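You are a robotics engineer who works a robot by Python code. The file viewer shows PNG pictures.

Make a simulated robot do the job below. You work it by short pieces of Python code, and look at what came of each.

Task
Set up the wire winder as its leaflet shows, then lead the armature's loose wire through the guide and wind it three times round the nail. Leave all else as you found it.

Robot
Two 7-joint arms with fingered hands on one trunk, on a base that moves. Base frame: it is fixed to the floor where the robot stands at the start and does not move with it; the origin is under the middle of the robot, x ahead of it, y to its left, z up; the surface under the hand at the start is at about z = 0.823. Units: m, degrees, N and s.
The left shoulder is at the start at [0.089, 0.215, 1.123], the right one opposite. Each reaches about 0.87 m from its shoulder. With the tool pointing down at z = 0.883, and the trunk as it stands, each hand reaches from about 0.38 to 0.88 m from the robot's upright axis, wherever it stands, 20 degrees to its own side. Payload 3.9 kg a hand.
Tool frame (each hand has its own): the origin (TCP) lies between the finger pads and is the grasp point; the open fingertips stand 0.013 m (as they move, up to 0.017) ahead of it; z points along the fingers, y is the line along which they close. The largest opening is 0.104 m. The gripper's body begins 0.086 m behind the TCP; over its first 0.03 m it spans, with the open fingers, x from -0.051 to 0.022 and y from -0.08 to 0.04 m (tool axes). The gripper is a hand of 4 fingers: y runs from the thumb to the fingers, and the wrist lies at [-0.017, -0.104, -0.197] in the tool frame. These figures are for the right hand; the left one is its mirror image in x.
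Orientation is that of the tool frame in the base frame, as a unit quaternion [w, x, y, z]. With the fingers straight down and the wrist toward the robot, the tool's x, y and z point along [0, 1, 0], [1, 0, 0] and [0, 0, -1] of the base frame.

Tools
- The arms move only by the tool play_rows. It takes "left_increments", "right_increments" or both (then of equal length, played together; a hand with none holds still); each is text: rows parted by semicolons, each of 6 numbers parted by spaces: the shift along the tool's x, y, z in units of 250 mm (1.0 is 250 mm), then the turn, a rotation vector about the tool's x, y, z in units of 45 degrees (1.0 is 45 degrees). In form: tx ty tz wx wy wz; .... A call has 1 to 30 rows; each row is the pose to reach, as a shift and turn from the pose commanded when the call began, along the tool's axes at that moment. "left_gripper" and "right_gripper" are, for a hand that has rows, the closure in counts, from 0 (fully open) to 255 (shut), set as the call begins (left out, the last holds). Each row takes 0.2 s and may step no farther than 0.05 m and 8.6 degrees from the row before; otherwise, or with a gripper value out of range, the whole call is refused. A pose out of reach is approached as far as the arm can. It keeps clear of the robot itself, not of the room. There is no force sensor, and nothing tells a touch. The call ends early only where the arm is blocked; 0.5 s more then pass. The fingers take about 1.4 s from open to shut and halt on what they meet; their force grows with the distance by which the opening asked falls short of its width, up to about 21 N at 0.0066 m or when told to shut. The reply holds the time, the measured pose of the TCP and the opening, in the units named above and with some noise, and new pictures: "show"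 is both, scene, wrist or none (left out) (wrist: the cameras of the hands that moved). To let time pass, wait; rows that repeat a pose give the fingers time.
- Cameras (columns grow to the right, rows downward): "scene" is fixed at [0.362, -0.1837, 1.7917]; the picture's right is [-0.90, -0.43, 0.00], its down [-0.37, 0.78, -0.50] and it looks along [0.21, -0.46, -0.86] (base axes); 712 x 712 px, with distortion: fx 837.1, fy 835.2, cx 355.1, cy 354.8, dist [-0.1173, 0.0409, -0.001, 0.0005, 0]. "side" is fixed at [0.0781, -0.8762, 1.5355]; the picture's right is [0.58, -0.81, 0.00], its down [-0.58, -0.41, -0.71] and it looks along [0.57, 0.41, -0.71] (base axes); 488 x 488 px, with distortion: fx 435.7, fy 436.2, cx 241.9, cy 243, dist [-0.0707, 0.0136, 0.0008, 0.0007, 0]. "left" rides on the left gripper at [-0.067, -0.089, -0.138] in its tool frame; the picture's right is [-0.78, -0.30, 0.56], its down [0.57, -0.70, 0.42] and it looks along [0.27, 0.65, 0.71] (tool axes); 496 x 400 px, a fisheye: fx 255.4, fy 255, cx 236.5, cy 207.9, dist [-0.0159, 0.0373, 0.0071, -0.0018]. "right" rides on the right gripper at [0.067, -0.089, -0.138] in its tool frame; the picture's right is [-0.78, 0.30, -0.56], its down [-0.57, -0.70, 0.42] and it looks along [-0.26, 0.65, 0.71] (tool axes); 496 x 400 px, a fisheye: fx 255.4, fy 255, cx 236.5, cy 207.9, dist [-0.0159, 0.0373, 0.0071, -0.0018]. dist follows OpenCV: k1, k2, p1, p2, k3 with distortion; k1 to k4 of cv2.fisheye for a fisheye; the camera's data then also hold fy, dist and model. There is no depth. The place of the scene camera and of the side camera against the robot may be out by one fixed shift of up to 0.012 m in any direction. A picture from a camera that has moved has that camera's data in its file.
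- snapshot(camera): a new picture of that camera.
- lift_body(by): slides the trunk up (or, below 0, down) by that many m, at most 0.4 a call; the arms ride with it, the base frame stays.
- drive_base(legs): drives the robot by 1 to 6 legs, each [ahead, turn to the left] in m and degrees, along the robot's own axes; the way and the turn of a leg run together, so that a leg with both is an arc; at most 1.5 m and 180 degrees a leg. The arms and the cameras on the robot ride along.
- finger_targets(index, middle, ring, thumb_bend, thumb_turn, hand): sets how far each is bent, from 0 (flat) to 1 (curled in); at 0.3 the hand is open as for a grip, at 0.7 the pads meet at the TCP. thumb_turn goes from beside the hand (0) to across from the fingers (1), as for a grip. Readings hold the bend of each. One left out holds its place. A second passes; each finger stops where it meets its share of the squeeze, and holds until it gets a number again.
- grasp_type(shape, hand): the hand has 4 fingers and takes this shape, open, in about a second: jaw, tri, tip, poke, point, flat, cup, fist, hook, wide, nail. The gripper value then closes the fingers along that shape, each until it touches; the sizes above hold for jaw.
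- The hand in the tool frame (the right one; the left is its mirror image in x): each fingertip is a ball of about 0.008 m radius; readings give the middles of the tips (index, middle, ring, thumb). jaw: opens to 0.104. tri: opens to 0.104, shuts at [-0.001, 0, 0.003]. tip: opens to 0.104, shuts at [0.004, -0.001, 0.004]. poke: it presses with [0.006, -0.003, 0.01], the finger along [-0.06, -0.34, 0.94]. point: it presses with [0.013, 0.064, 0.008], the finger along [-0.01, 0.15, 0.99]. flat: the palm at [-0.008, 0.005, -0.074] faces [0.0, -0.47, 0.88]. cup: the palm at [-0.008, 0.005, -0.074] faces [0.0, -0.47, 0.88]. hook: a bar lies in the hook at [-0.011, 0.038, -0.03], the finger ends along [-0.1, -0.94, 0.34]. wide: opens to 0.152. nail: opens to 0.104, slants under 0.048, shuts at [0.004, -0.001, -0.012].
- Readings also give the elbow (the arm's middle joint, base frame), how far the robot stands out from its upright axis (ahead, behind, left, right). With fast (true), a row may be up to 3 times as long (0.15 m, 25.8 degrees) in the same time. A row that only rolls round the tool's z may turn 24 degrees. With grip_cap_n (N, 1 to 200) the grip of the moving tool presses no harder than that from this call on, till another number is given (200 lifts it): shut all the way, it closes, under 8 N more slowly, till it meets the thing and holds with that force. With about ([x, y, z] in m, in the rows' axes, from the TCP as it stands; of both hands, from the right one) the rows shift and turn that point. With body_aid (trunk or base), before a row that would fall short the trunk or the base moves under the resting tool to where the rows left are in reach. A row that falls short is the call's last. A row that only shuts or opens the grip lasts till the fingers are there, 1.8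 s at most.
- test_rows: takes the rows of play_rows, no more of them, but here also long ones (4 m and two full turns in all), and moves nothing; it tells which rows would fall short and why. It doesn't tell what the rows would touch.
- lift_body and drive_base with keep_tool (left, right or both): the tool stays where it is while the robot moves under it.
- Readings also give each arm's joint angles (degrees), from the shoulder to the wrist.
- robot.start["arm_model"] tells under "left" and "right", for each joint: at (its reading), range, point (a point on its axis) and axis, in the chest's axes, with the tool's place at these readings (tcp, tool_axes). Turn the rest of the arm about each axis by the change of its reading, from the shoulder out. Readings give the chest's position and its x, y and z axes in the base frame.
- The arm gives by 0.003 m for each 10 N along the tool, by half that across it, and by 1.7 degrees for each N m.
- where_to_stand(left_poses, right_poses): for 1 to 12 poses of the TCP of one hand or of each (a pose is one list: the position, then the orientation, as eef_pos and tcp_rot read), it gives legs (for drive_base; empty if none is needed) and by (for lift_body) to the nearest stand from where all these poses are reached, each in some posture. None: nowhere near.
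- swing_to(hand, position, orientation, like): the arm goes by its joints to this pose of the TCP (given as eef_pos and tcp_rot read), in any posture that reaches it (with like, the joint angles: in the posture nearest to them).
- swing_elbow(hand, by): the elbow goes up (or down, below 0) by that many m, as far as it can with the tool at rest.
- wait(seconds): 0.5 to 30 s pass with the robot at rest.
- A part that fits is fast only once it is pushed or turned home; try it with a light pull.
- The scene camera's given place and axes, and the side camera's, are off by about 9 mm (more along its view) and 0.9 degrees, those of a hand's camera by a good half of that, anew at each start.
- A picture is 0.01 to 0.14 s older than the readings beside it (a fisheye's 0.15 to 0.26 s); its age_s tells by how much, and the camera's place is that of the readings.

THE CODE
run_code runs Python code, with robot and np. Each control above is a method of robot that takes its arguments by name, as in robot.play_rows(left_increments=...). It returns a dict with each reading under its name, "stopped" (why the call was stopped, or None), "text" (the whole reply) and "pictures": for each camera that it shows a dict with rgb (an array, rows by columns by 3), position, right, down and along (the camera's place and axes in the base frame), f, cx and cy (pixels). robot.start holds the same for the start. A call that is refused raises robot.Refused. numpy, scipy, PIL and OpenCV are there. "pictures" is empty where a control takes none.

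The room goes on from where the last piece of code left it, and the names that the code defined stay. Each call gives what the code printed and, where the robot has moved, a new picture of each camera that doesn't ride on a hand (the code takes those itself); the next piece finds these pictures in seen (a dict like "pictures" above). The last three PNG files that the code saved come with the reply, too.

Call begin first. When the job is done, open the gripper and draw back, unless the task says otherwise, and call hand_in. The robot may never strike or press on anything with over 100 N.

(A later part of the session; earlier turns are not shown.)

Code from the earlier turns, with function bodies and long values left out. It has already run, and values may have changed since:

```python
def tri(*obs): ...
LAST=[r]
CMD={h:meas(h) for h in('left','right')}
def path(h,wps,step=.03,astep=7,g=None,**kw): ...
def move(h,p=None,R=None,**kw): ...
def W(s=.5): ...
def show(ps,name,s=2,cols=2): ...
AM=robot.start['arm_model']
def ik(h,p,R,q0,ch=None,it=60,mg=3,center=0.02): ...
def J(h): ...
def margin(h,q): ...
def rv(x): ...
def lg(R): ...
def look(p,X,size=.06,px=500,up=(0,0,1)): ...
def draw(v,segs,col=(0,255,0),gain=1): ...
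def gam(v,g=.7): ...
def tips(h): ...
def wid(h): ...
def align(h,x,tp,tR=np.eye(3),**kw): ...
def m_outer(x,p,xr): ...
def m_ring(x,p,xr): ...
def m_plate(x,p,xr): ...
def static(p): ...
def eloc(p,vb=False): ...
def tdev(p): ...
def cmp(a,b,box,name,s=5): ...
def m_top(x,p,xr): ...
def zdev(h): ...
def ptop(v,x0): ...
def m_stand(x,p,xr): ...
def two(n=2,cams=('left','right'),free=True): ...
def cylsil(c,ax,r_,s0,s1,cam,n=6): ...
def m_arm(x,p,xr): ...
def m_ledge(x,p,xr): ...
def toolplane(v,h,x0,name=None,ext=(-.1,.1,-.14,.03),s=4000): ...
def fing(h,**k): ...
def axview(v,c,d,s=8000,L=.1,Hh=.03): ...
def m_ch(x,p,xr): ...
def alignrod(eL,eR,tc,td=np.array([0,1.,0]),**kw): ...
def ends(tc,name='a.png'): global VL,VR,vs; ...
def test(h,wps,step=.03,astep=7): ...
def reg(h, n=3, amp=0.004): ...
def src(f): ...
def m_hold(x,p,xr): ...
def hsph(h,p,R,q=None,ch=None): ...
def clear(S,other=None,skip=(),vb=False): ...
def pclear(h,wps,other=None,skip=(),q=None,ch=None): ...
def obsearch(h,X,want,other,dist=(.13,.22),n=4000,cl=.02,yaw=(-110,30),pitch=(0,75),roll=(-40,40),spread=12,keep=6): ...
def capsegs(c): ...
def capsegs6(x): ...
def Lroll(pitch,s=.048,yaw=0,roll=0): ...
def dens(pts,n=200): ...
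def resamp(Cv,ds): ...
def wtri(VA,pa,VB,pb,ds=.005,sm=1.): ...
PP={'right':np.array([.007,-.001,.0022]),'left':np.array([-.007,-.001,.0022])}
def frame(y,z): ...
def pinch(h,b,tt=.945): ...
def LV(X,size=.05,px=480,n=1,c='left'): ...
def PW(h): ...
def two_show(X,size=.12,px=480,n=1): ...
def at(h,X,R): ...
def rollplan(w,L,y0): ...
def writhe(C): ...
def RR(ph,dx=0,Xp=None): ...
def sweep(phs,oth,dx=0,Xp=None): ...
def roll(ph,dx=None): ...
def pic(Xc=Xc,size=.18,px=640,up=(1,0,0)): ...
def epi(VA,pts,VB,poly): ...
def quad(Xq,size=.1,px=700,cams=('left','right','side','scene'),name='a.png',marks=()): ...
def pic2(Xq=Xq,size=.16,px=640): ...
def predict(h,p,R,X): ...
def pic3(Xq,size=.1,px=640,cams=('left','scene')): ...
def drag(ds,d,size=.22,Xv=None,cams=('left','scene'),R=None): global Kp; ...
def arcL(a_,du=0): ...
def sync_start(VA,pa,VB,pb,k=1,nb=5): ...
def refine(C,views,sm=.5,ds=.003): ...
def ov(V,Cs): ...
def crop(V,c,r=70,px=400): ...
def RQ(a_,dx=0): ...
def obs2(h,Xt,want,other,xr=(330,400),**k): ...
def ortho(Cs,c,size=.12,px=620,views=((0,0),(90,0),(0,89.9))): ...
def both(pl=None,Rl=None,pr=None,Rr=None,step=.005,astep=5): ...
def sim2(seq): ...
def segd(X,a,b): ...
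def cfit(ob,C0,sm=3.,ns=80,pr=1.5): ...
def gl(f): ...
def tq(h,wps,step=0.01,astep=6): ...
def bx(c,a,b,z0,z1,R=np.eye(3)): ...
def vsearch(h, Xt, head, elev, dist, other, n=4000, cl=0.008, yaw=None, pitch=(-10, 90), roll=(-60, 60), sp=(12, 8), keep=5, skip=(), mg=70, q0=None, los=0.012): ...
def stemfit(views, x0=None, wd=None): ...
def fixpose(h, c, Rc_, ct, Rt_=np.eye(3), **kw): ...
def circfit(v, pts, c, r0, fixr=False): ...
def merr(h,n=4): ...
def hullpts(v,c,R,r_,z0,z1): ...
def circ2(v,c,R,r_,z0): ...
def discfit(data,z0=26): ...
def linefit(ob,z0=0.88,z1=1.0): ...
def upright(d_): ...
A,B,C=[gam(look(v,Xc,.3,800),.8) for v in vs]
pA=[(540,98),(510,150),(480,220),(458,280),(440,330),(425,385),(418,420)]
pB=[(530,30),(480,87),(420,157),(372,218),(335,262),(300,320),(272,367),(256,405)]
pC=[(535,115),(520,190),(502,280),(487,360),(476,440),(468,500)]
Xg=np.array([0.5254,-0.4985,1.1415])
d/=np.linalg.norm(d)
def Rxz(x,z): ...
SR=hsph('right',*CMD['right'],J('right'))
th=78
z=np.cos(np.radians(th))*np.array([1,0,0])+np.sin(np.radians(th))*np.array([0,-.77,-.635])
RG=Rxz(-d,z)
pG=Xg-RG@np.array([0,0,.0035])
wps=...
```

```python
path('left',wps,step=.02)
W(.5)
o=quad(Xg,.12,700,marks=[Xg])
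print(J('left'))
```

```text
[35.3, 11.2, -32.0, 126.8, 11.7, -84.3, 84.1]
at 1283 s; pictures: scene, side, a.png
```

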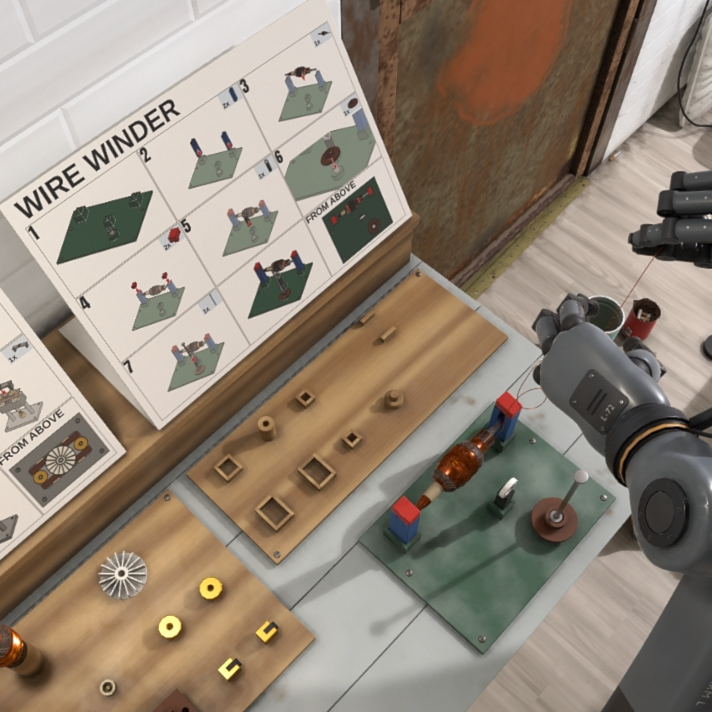

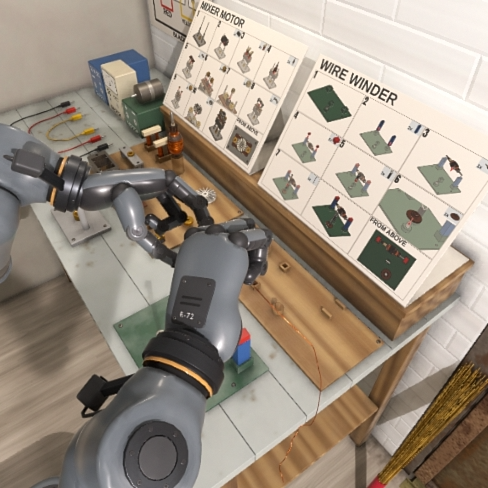

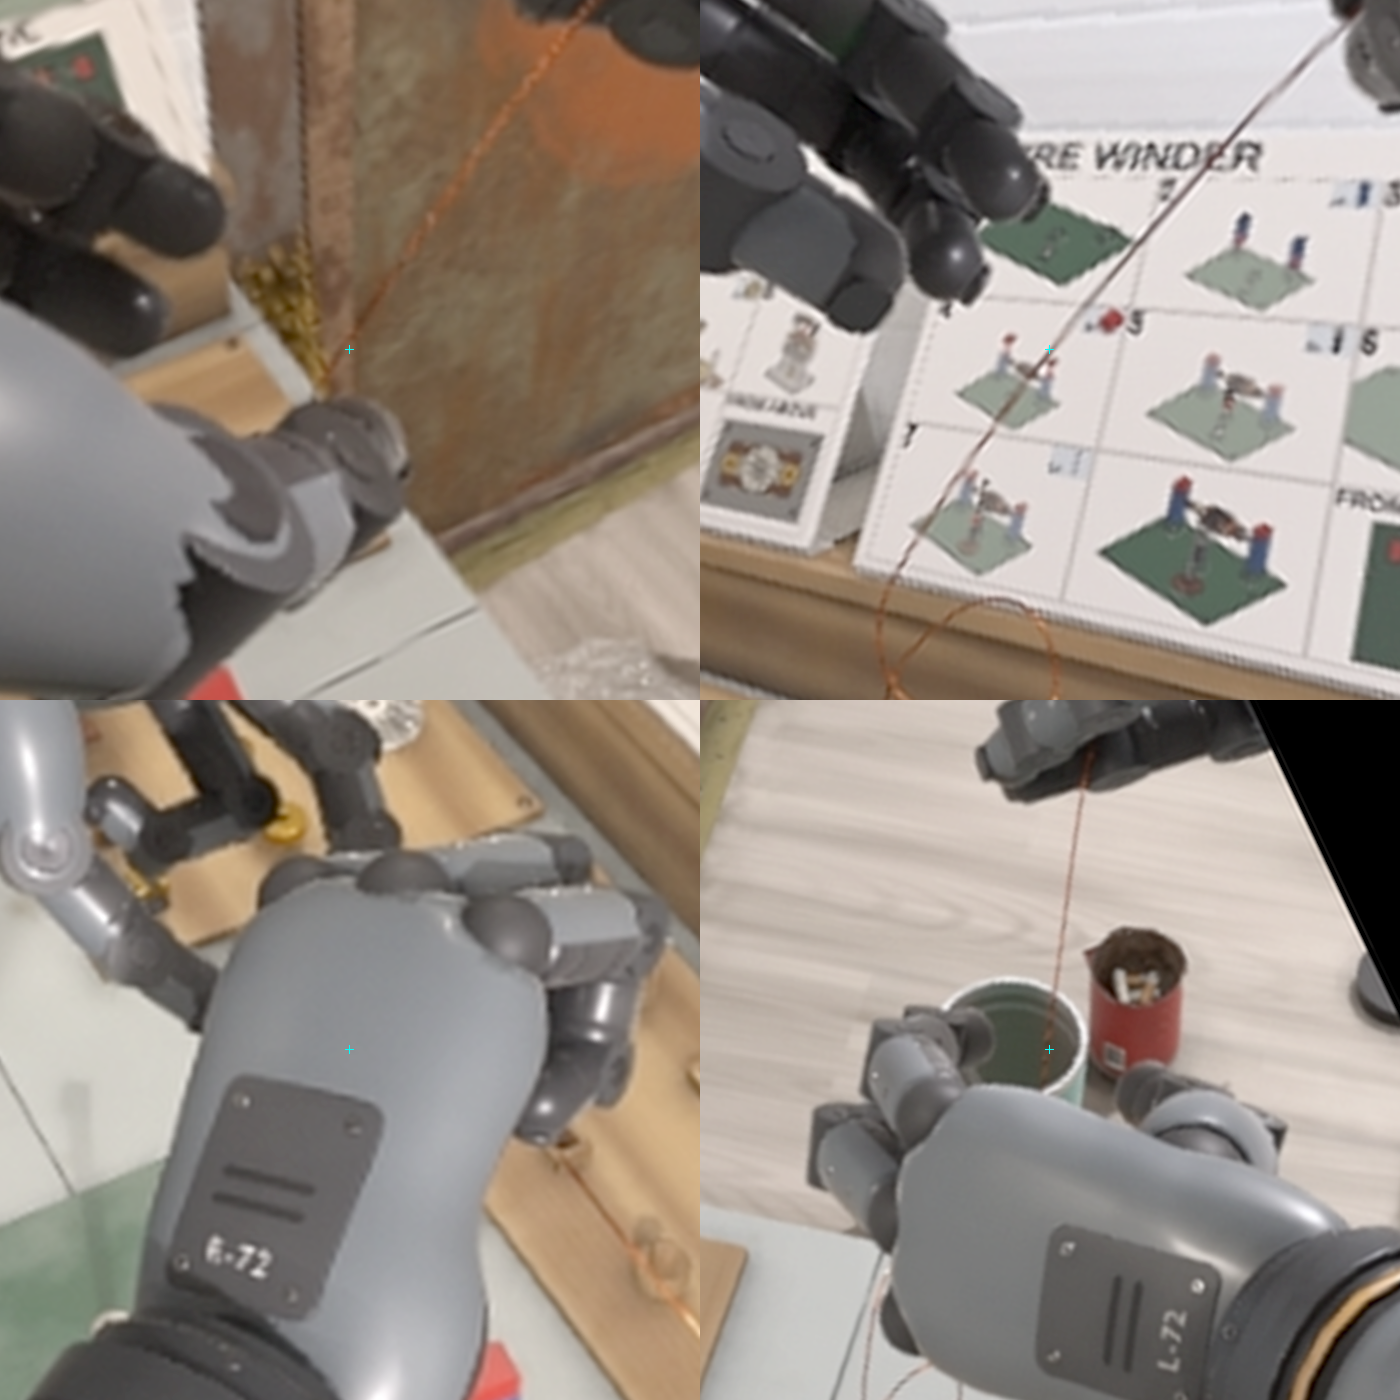

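```python
def tri3(h,b,bt=None,tt=1.0,bm=None):
    fing(h,thumb_turn=tt,index=b,middle=b if bm is None else bm,thumb_bend=b if bt is None else bt);t=tips(h);print('tri3',b,(t[[0,1,3]]*1e3).round(1).tolist(),LAST[0][h+'_bend'])
move('left',Xg-RG@np.array([0,0,.002]),RG,step=.01)
tri3('left',.68)
o=quad(Xg,.07,700,cams=('left','right'),marks=[Xg])
t=tips('left');P_=[CMD['left'][0]+RG@x for x in t[[0,1,3]]]
show([draw(v,[[p] for p in P_]) for v in o],'a.png',1,2)
```

```text
tri3 0.68 [[-7.8, 11.4, 4.8], [10.9, 11.3, 4.2], [0.3, -11.9, 2.8]] [0.68, 0.68, 0.95, 0.66, 1.0]
at 1286 s; pictures: scene, side, a.png
```

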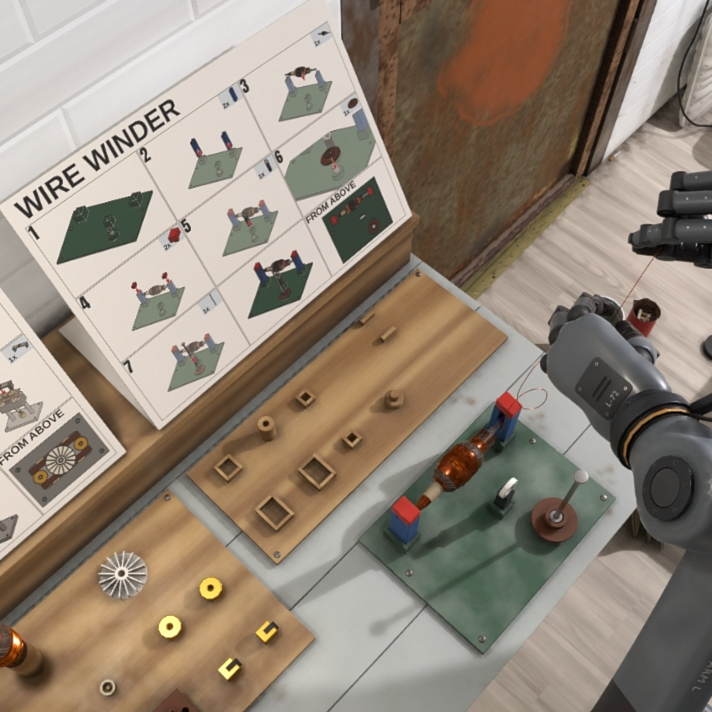

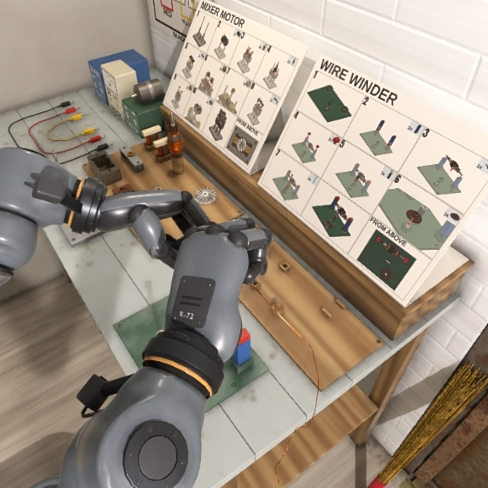

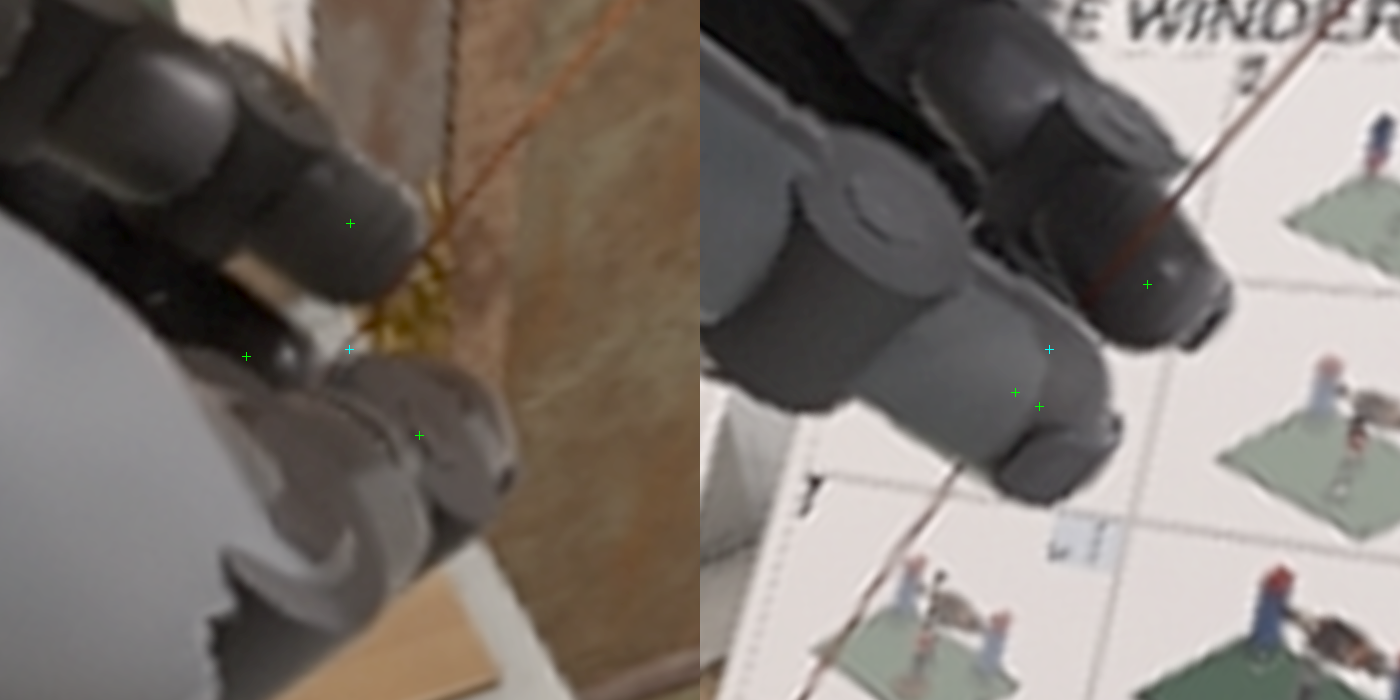

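```python
ims=[]
for b in(.70,.712,.722):
    tri3('left',b)
    vs=two(2,('left','right'));ims+=[gam(look(v,Xg,.07,500),.55) for v in vs]
show([ims[0],ims[2],ims[4],ims[1],ims[3],ims[5]],'a.png',1,3)
```

```text
tri3 0.7 [[-7.2, 7.9, 3.5], [11.4, 8.7, 4.4], [0.2, -9.0, 3.1]] [0.7, 0.7, 0.95, 0.69, 1.0]
tri3 0.712 [[-7.3, 6.6, 3.1], [10.9, 6.0, 2.1], [-0.6, -7.0, 2.8]] [0.71, 0.71, 0.95, 0.7, 1.0]
tri3 0.722 [[-6.7, 4.8, 0.8], [10.8, 4.2, 1.0], [0.4, -7.1, 2.1]] [0.72, 0.72, 0.95, 0.71, 1.0]
at 1290 s; pictures: scene, side, a.png
```

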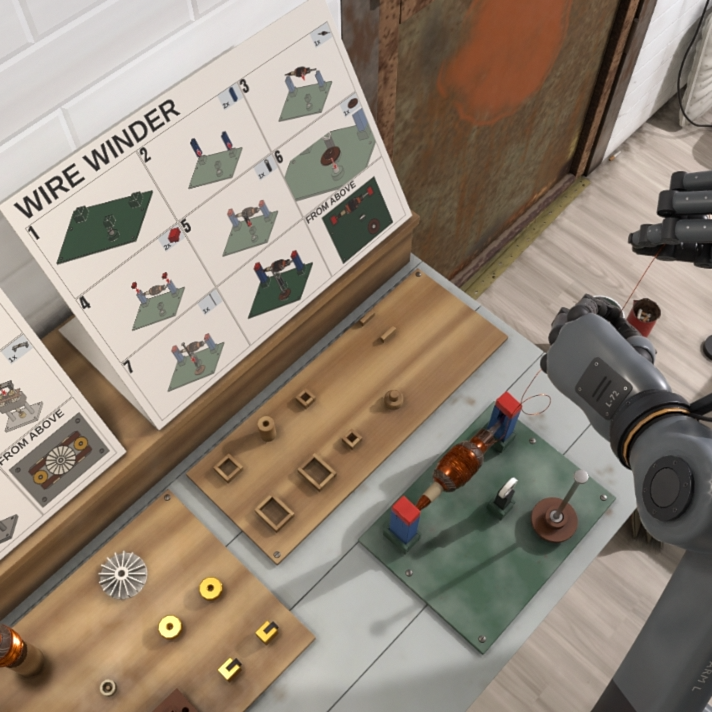

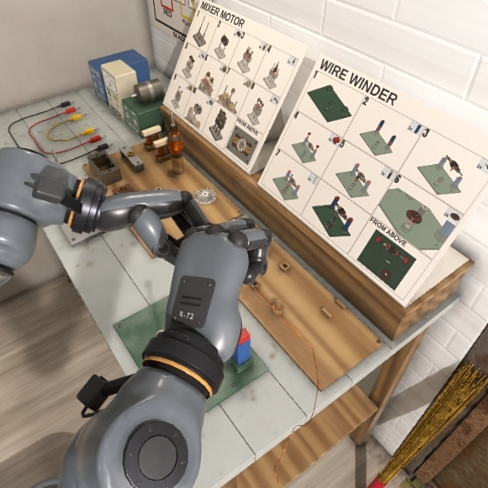

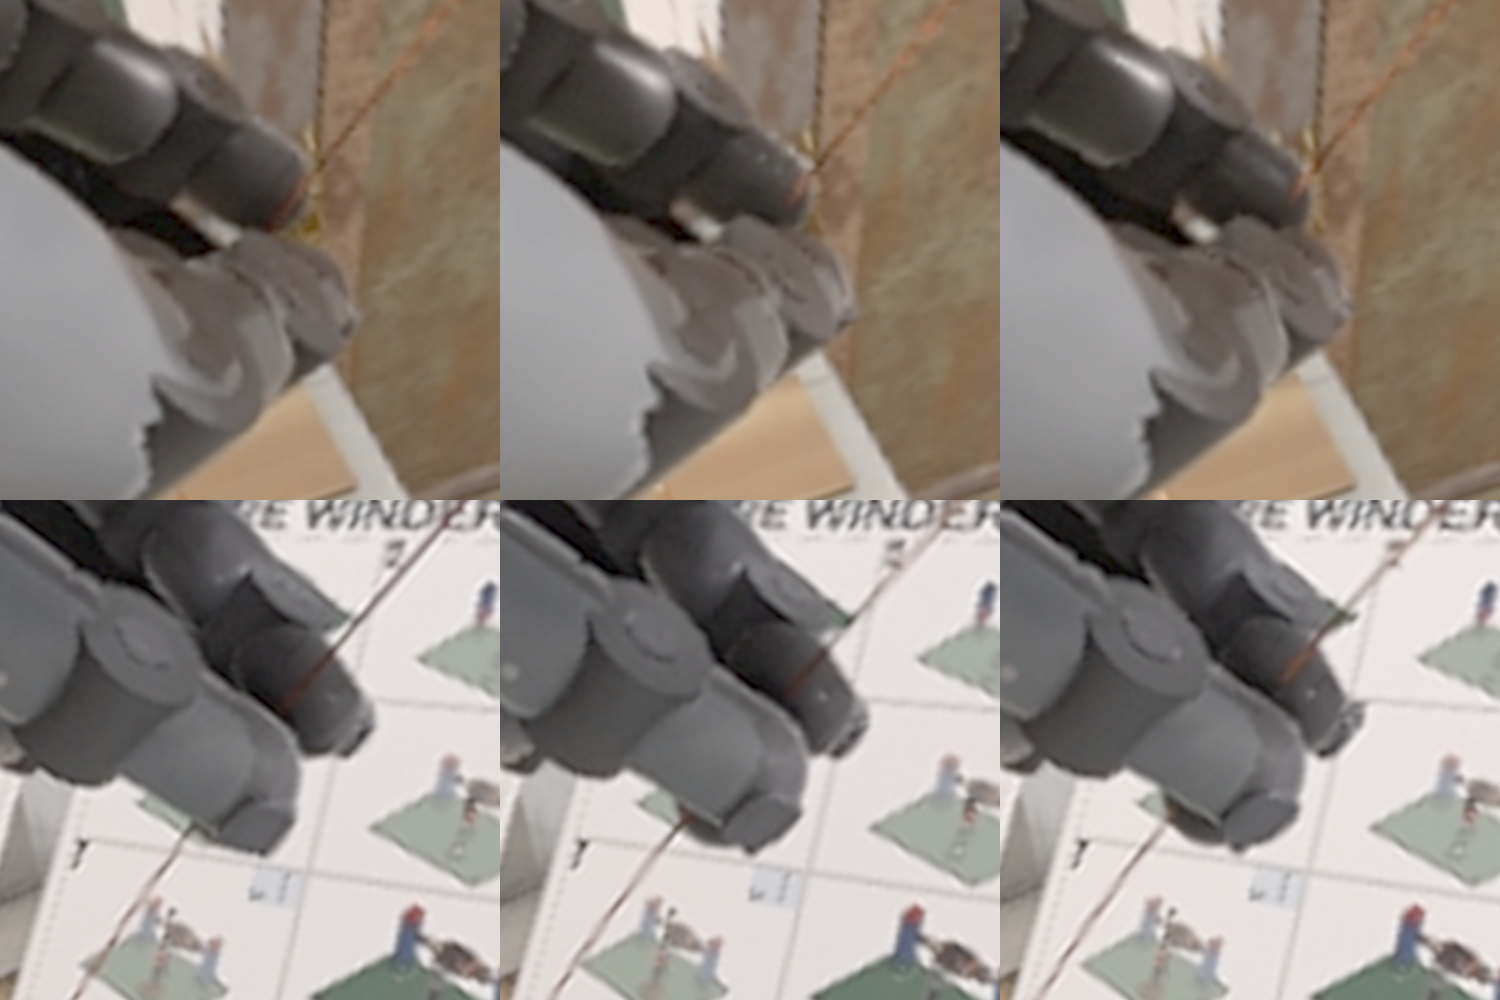

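```python
v0=two(2,('right','side'))
move('left',CMD['left'][0]+0.015*d,step=.005);W(1)
v1=two(2,('right','side'))
show([gam(look(v0[0],Xg,.2,600),.6),gam(look(v1[0],Xg,.2,600),.6),gam(look(v0[1],(0.52,-0.66,1.12),.2,600),.8),gam(look(v1[1],(0.52,-0.66,1.12),.2,600),.8)],'a.png',1,2)
```

```text
at 1292 s; pictures: scene, side, a.png
```

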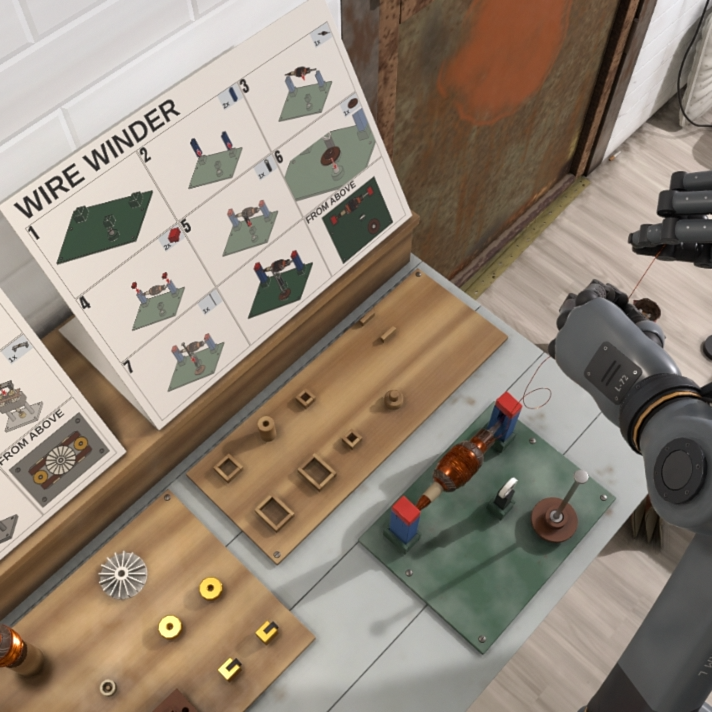

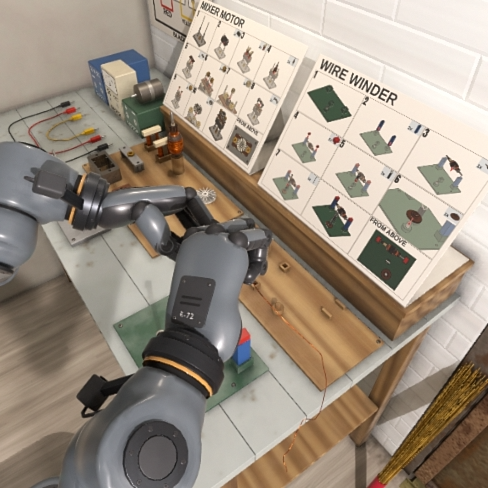

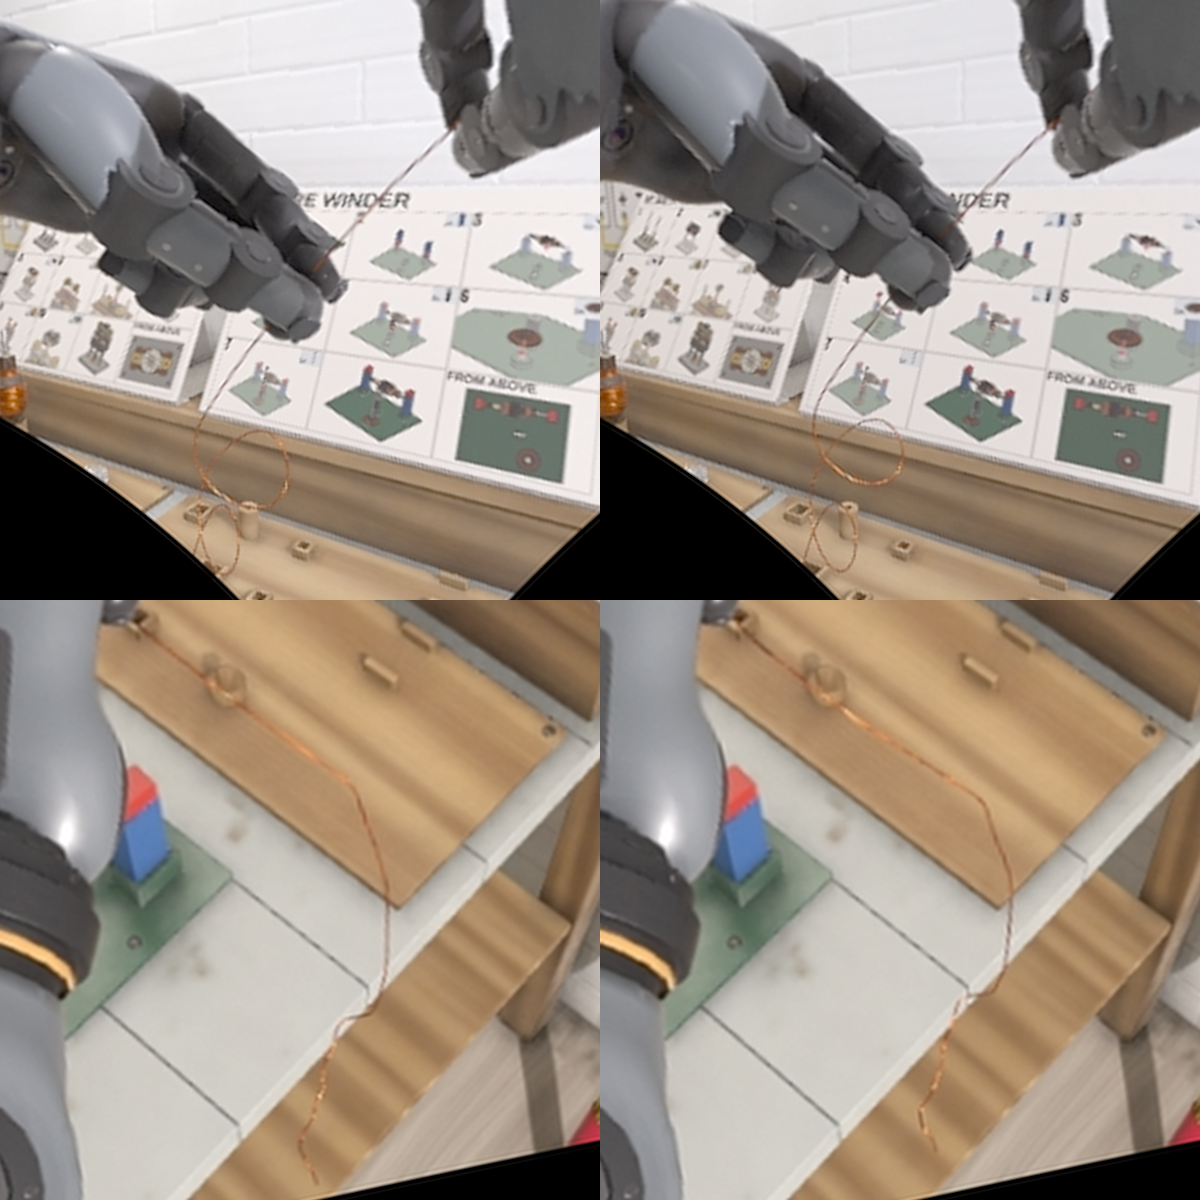

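```python
move('left',CMD['left'][0]-0.008*d,step=.005)
pinch('right',.58)
Rr=CMD['right'][1]
move('right',CMD['right'][0]-0.02*Rr[:,2]-0.005*Rr[:,1],step=.004)
move('right',CMD['right'][0]-0.045*Rr[:,2],step=.005);W(1.5)
vs=two(2,('left','right','side','scene'))
show([gam(v,.7) for v in vs[:2]],'a.png',2,2)
show([gam(vs[2],.7)],'b.png',2,1)
```

```text
pinch 0.58 [0.0095 0.0237 0.0039] [ 0.0082 -0.0269  0.0033] [0.57, 0.93, 0.95, 0.58, 0.95]
at 1300 s; pictures: scene, side, a.png, b.png
```

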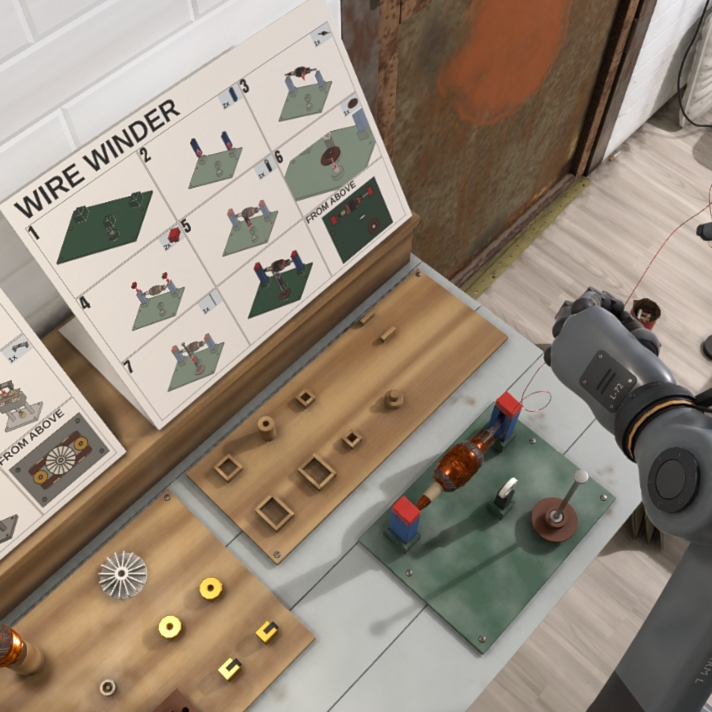

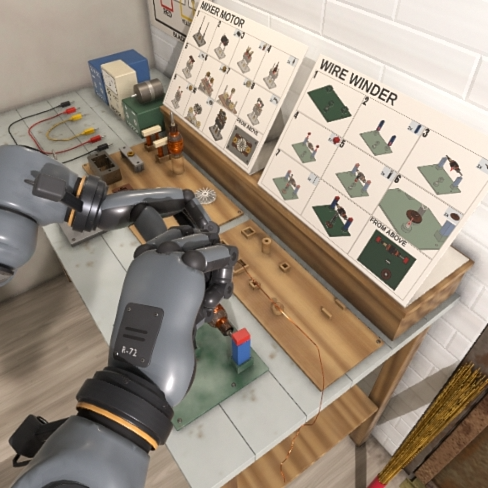

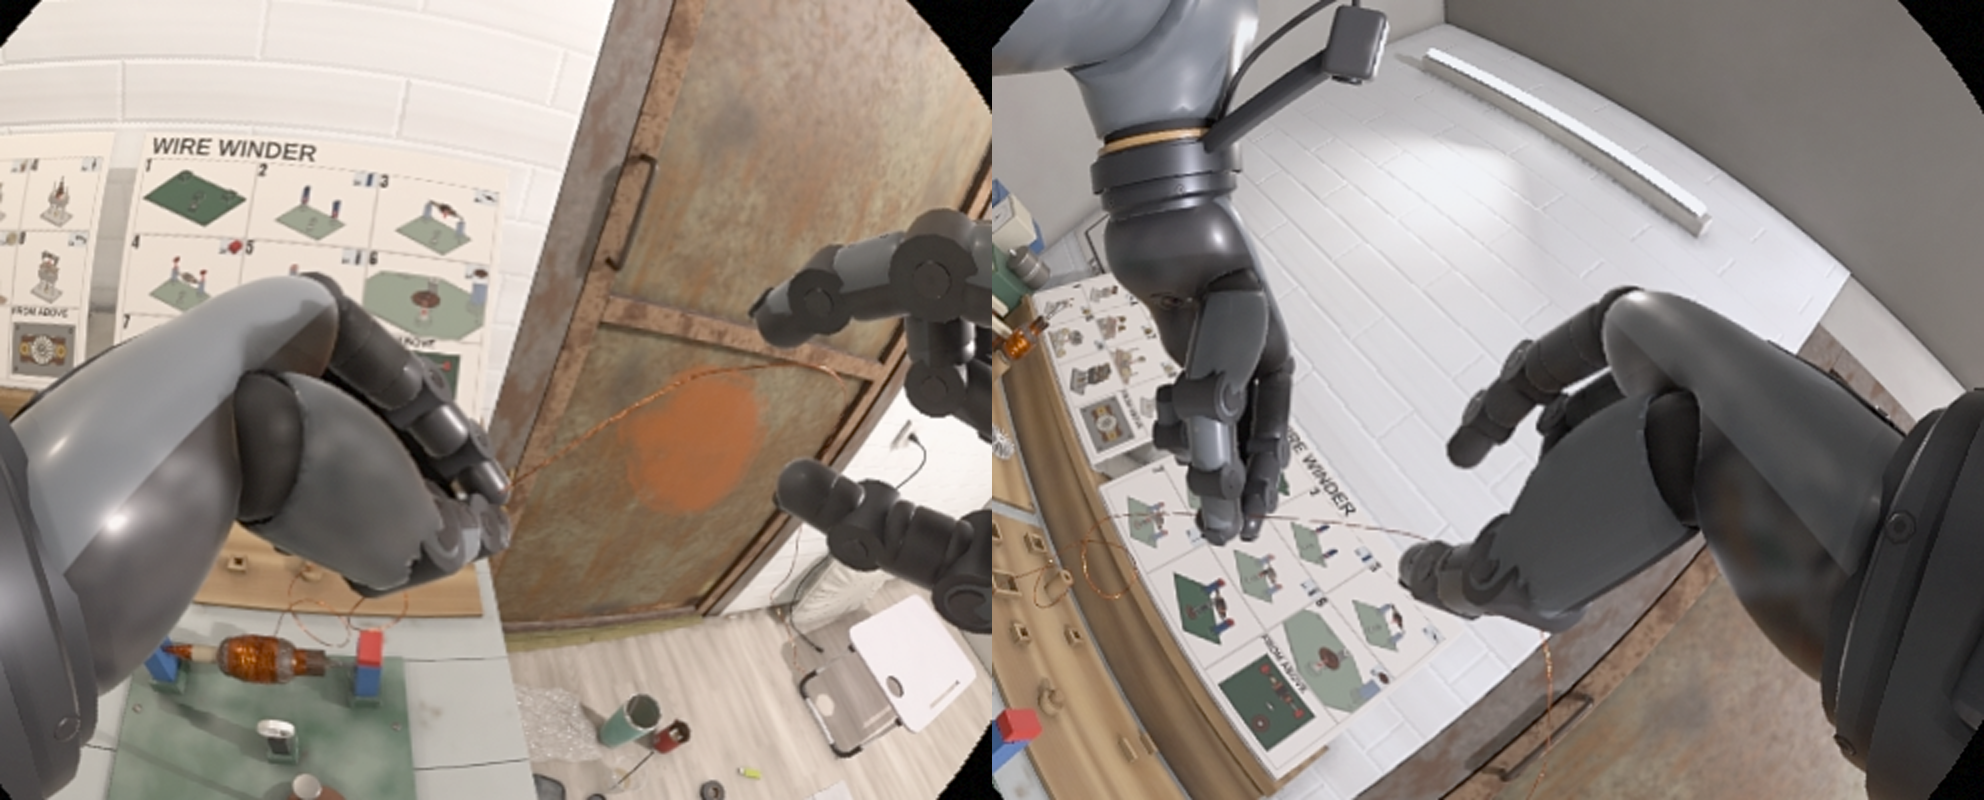

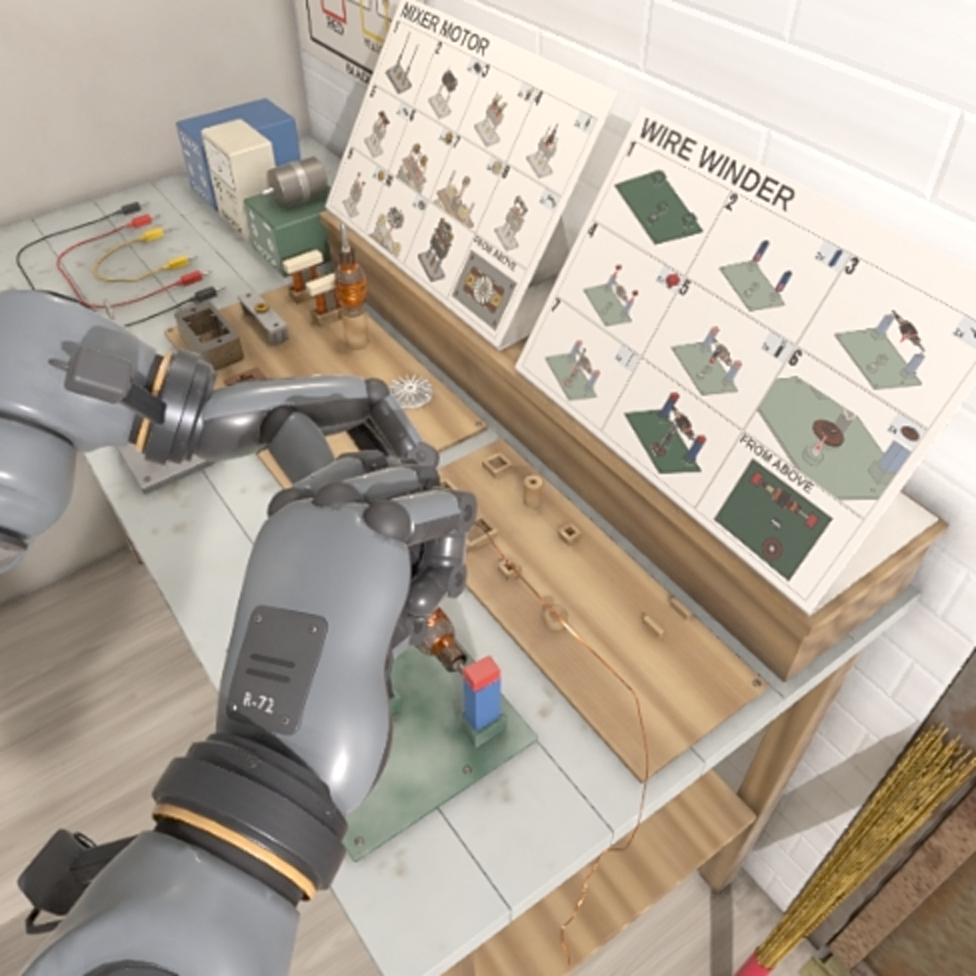

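```python
Rr=CMD['right'][1]
move('right',CMD['right'][0]-0.05*Rr[:,2]+np.array([0,-0.02,0.02]),step=.02);W(1)
vs=two(4,('left','right','side'))
Xc=(0.52,-0.67,1.11)
A=gam(look(vs[2],Xc,.22,800),.8);B=gam(look(vs[0],Xc,.22,800),.9);C=gam(look(vs[1],Xc,.22,800),.8)
show([A,B,C],'a.png',1,2);print(J('right'),CMD['right'][0])
```

```text
[-38.4, 80.5, 41.3, 144.7, 10.7, -6.0, 62.7] [ 0.4517 -0.6124  1.2724]
at 1303 s; pictures: scene, side, a.png
```

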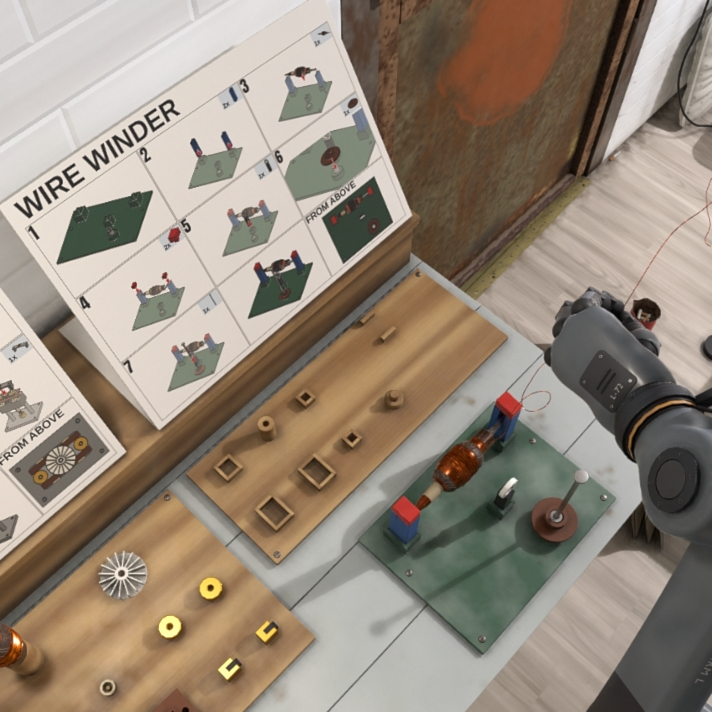

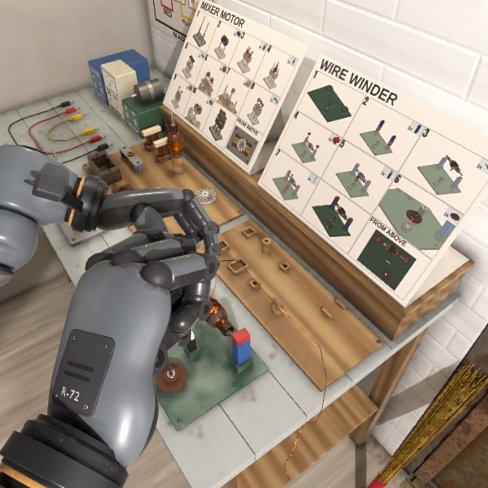

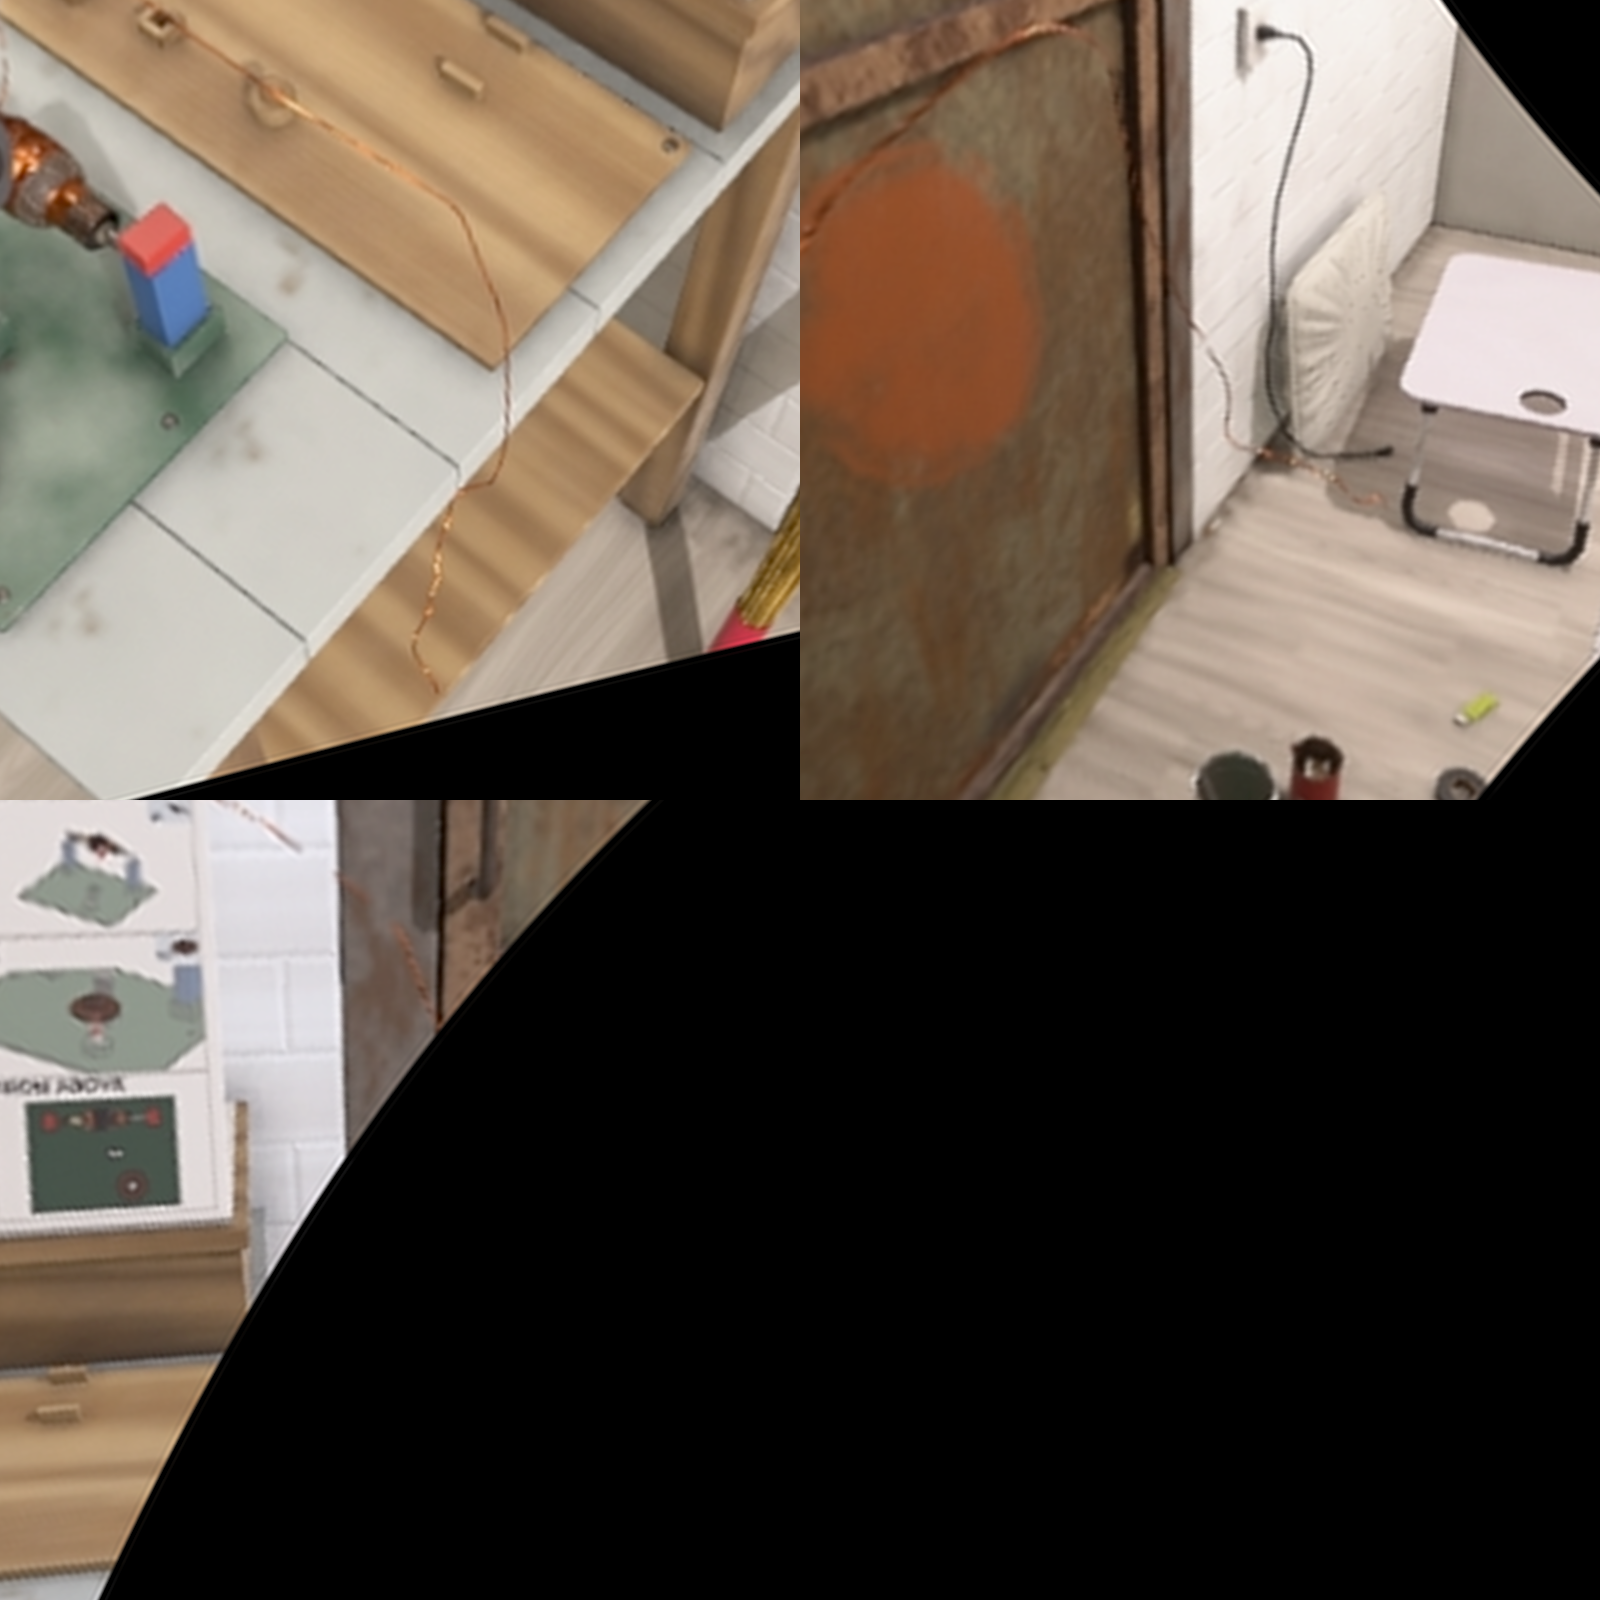

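```python
pA=[(180,32),(280,97),(370,152),(430,188),(458,212),(480,260),(500,315),(510,380),(506,440),(494,480),(460,490),(445,530),(436,580),(427,615),(416,648),(420,668),(438,692)]
pB=[(10,228),(90,145),(160,82),(205,42),(235,27),(275,30),(300,48),(318,100),(335,190),(360,270),(392,322),(420,365),(429,395),(425,432),(440,448),(480,457),(515,466),(545,488),(565,500),(580,498)]
print(tri((A,np.array([438,692.])),(B,np.array([580,498.]))))
r=epi(B,pB,A,pA)
print(LAST[0]['right_elbow'] if 'right_elbow' in LAST[0] else LAST[0].keys())
```

```text
(array([ 0.4777, -0.7203,  1.0528]), array([0.0015, 0.0015]))
(10, 228) []
(90, 145) []
(160, 82) []
(205, 42) []
(235, 27) []
(275, 30) [((212, 53), [0.5182, -0.617, 1.2213])]
(300, 48) [((277, 95), [0.5224, -0.6318, 1.214])]
(318, 100) [((402, 170), [0.5349, -0.6585, 1.1944])]
(335, 190) [((479, 258), [0.5424, -0.6773, 1.1643])]
(360, 270) [((506, 338), [0.5416, -0.6883, 1.1364])]
(392, 322) [((509, 402), [0.5354, -0.6956, 1.1176])]
(420, 365) [((505, 455), [0.5284, -0.7007, 1.1017])]
(429, 395) [((497, 478), [0.5253, -0.7009, 1.0915])]
(425, 432) [((477, 485), [0.524, -0.6957, 1.0812])]
(440, 448) [((453, 497), [0.5173, -0.6922, 1.0796])]
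(480, 457) [((444, 540), [0.5062, -0.6976, 1.0762])]
(515, 466) [((436, 581), [0.4964, -0.7028, 1.0725])]
(545, 488) [((424, 621), [0.4871, -0.7064, 1.0645])]
(565, 500) [((416, 646), [0.4809, -0.7084, 1.0605])]
(580, 498) [((419, 665), [0.4772, -0.7123, 1.0597])]
[-0.3102, -0.8513, 1.1927]
at 1303 s; pictures: none, as the robot has not moved
```

```python
TL=np.array([(0.5182,-0.617,1.2213),(0.5224,-0.6318,1.214),(0.5349,-0.6585,1.1944),(0.540,-0.669,1.182),(0.5424,-0.6773,1.1643),(0.5416,-0.6883,1.1364),(0.5354,-0.6956,1.1176),(0.5284,-0.7007,1.1017),(0.5253,-0.7009,1.0915),(0.524,-0.6957,1.0812),(0.5173,-0.6922,1.0796),(0.5062,-0.6976,1.0762),(0.4964,-0.7028,1.0725),(0.4871,-0.7064,1.0645),(0.4809,-0.7084,1.0605),(0.4772,-0.7123,1.0597),(0.4777,-0.7203,1.0528)])
RC=np.array([0.5261,-0.4138,0.8935])
def un(v): v=np.array(v,float);return v/np.linalg.norm(v)
def hd(v): return np.round([np.degrees(np.arctan2(v[1],v[0]))%360,np.degrees(np.arcsin(v[2]/np.linalg.norm(v)))])
def dirv(h,e): h,e=np.radians([h,e]);return np.array([np.cos(h)*np.cos(e),np.sin(h)*np.cos(e),np.sin(e)])
def align(a,b):
    a=un(a);b=un(b);c=np.cross(a,b);return rv(un(c)*np.arccos(np.clip(a@b,-1,1)))
Gp=np.array([0.5415,-0.6855,1.143]);gd=un([-0.10,-0.365,-0.925]);Hh=TL[10];E1=TL[14];tip=TL[-1]
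SL=hsph('left',*CMD['left'],J('left'))
qs=[np.array(J('right')),np.array([10,60,30,90,120,40,0.]),np.array([-17,66,2,131,90,40,0.])]
print(AM['right']['range'])
for hz in(-20,0,20,40,60,80,100):
    R=Rxz(gd,dirv(hz,0));p=Gp-R@np.array([0,0,.003]);o=[]
    for q0 in qs:
        q,e=ik('right',p,R,q0,it=100);o.append((e>1e-3,-margin('right',q),np.round(q),round(e,4)))
    o.sort(key=lambda x:x[:2]);print(hz,o[0][1:],clear(hsph('right',p,R,o[0][2]),SL),np.round(R.T@(tip-p),3),np.round(predict('right',p,R,tip)))
```

```text
[[-66.0, 170.0], [-23.0, 147.0], [-147.0, 147.0], [2.0, 144.0], [-164.0, 164.0], [-115.0, 115.0], [-172.0, 172.0]]
-20 (np.float64(-12.022146106997354), array([-33., 103.,  15., 132., -25., -24.,  11.]), np.float64(0.0001)) (np.float64(0.08867249915336367), 'other') [ 0.103 -0.016 -0.048] [114. 134.]
0 (np.float64(-22.910789211696354), array([-29.,  93.,  18., 121., -34.,  11.,  17.]), np.float64(0.0001)) (np.float64(0.09712891181439184), 'other') [ 0.103  0.001 -0.051] [136. 113.]
20 (np.float64(-34.53019061916916), array([-15.,  95.,   6., 109., -19.,  38.,   4.]), np.float64(0.0)) (np.float64(0.10922126374996571), 'other') [ 0.103  0.018 -0.048] [152. 103.]
40 (np.float64(-49.528948486139214), array([ 26.,  96., -34.,  94., -14.,  65.,  -0.]), np.float64(0.0)) (np.float64(0.12360010467982477), 'other') [ 0.103  0.034 -0.038] [161. 102.]
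60 (np.float64(-19.37279375481866), array([ 49.,  80., -49.,  70., -22.,  96.,   3.]), np.float64(0.0001)) (np.float64(0.13851526879455542), 'other') [ 0.103  0.047 -0.023] [162. 110.]
80 (np.float64(-3.0), array([  87.,   75., -108.,   58.,   -1.,  112.,  -15.]), np.float64(0.0291)) (np.float64(0.14350217548660088), 'other') [ 0.103  0.053 -0.004] [157. 123.]
100 (np.float64(-3.0), array([ 105.,   74., -135.,   66.,    3.,  112.,  -24.]), np.float64(0.1217)) (np.float64(0.143602384404011), 'other') [0.103 0.052 0.016] [148. 140.]
at 1303 s; pictures: none, as the robot has not moved
```

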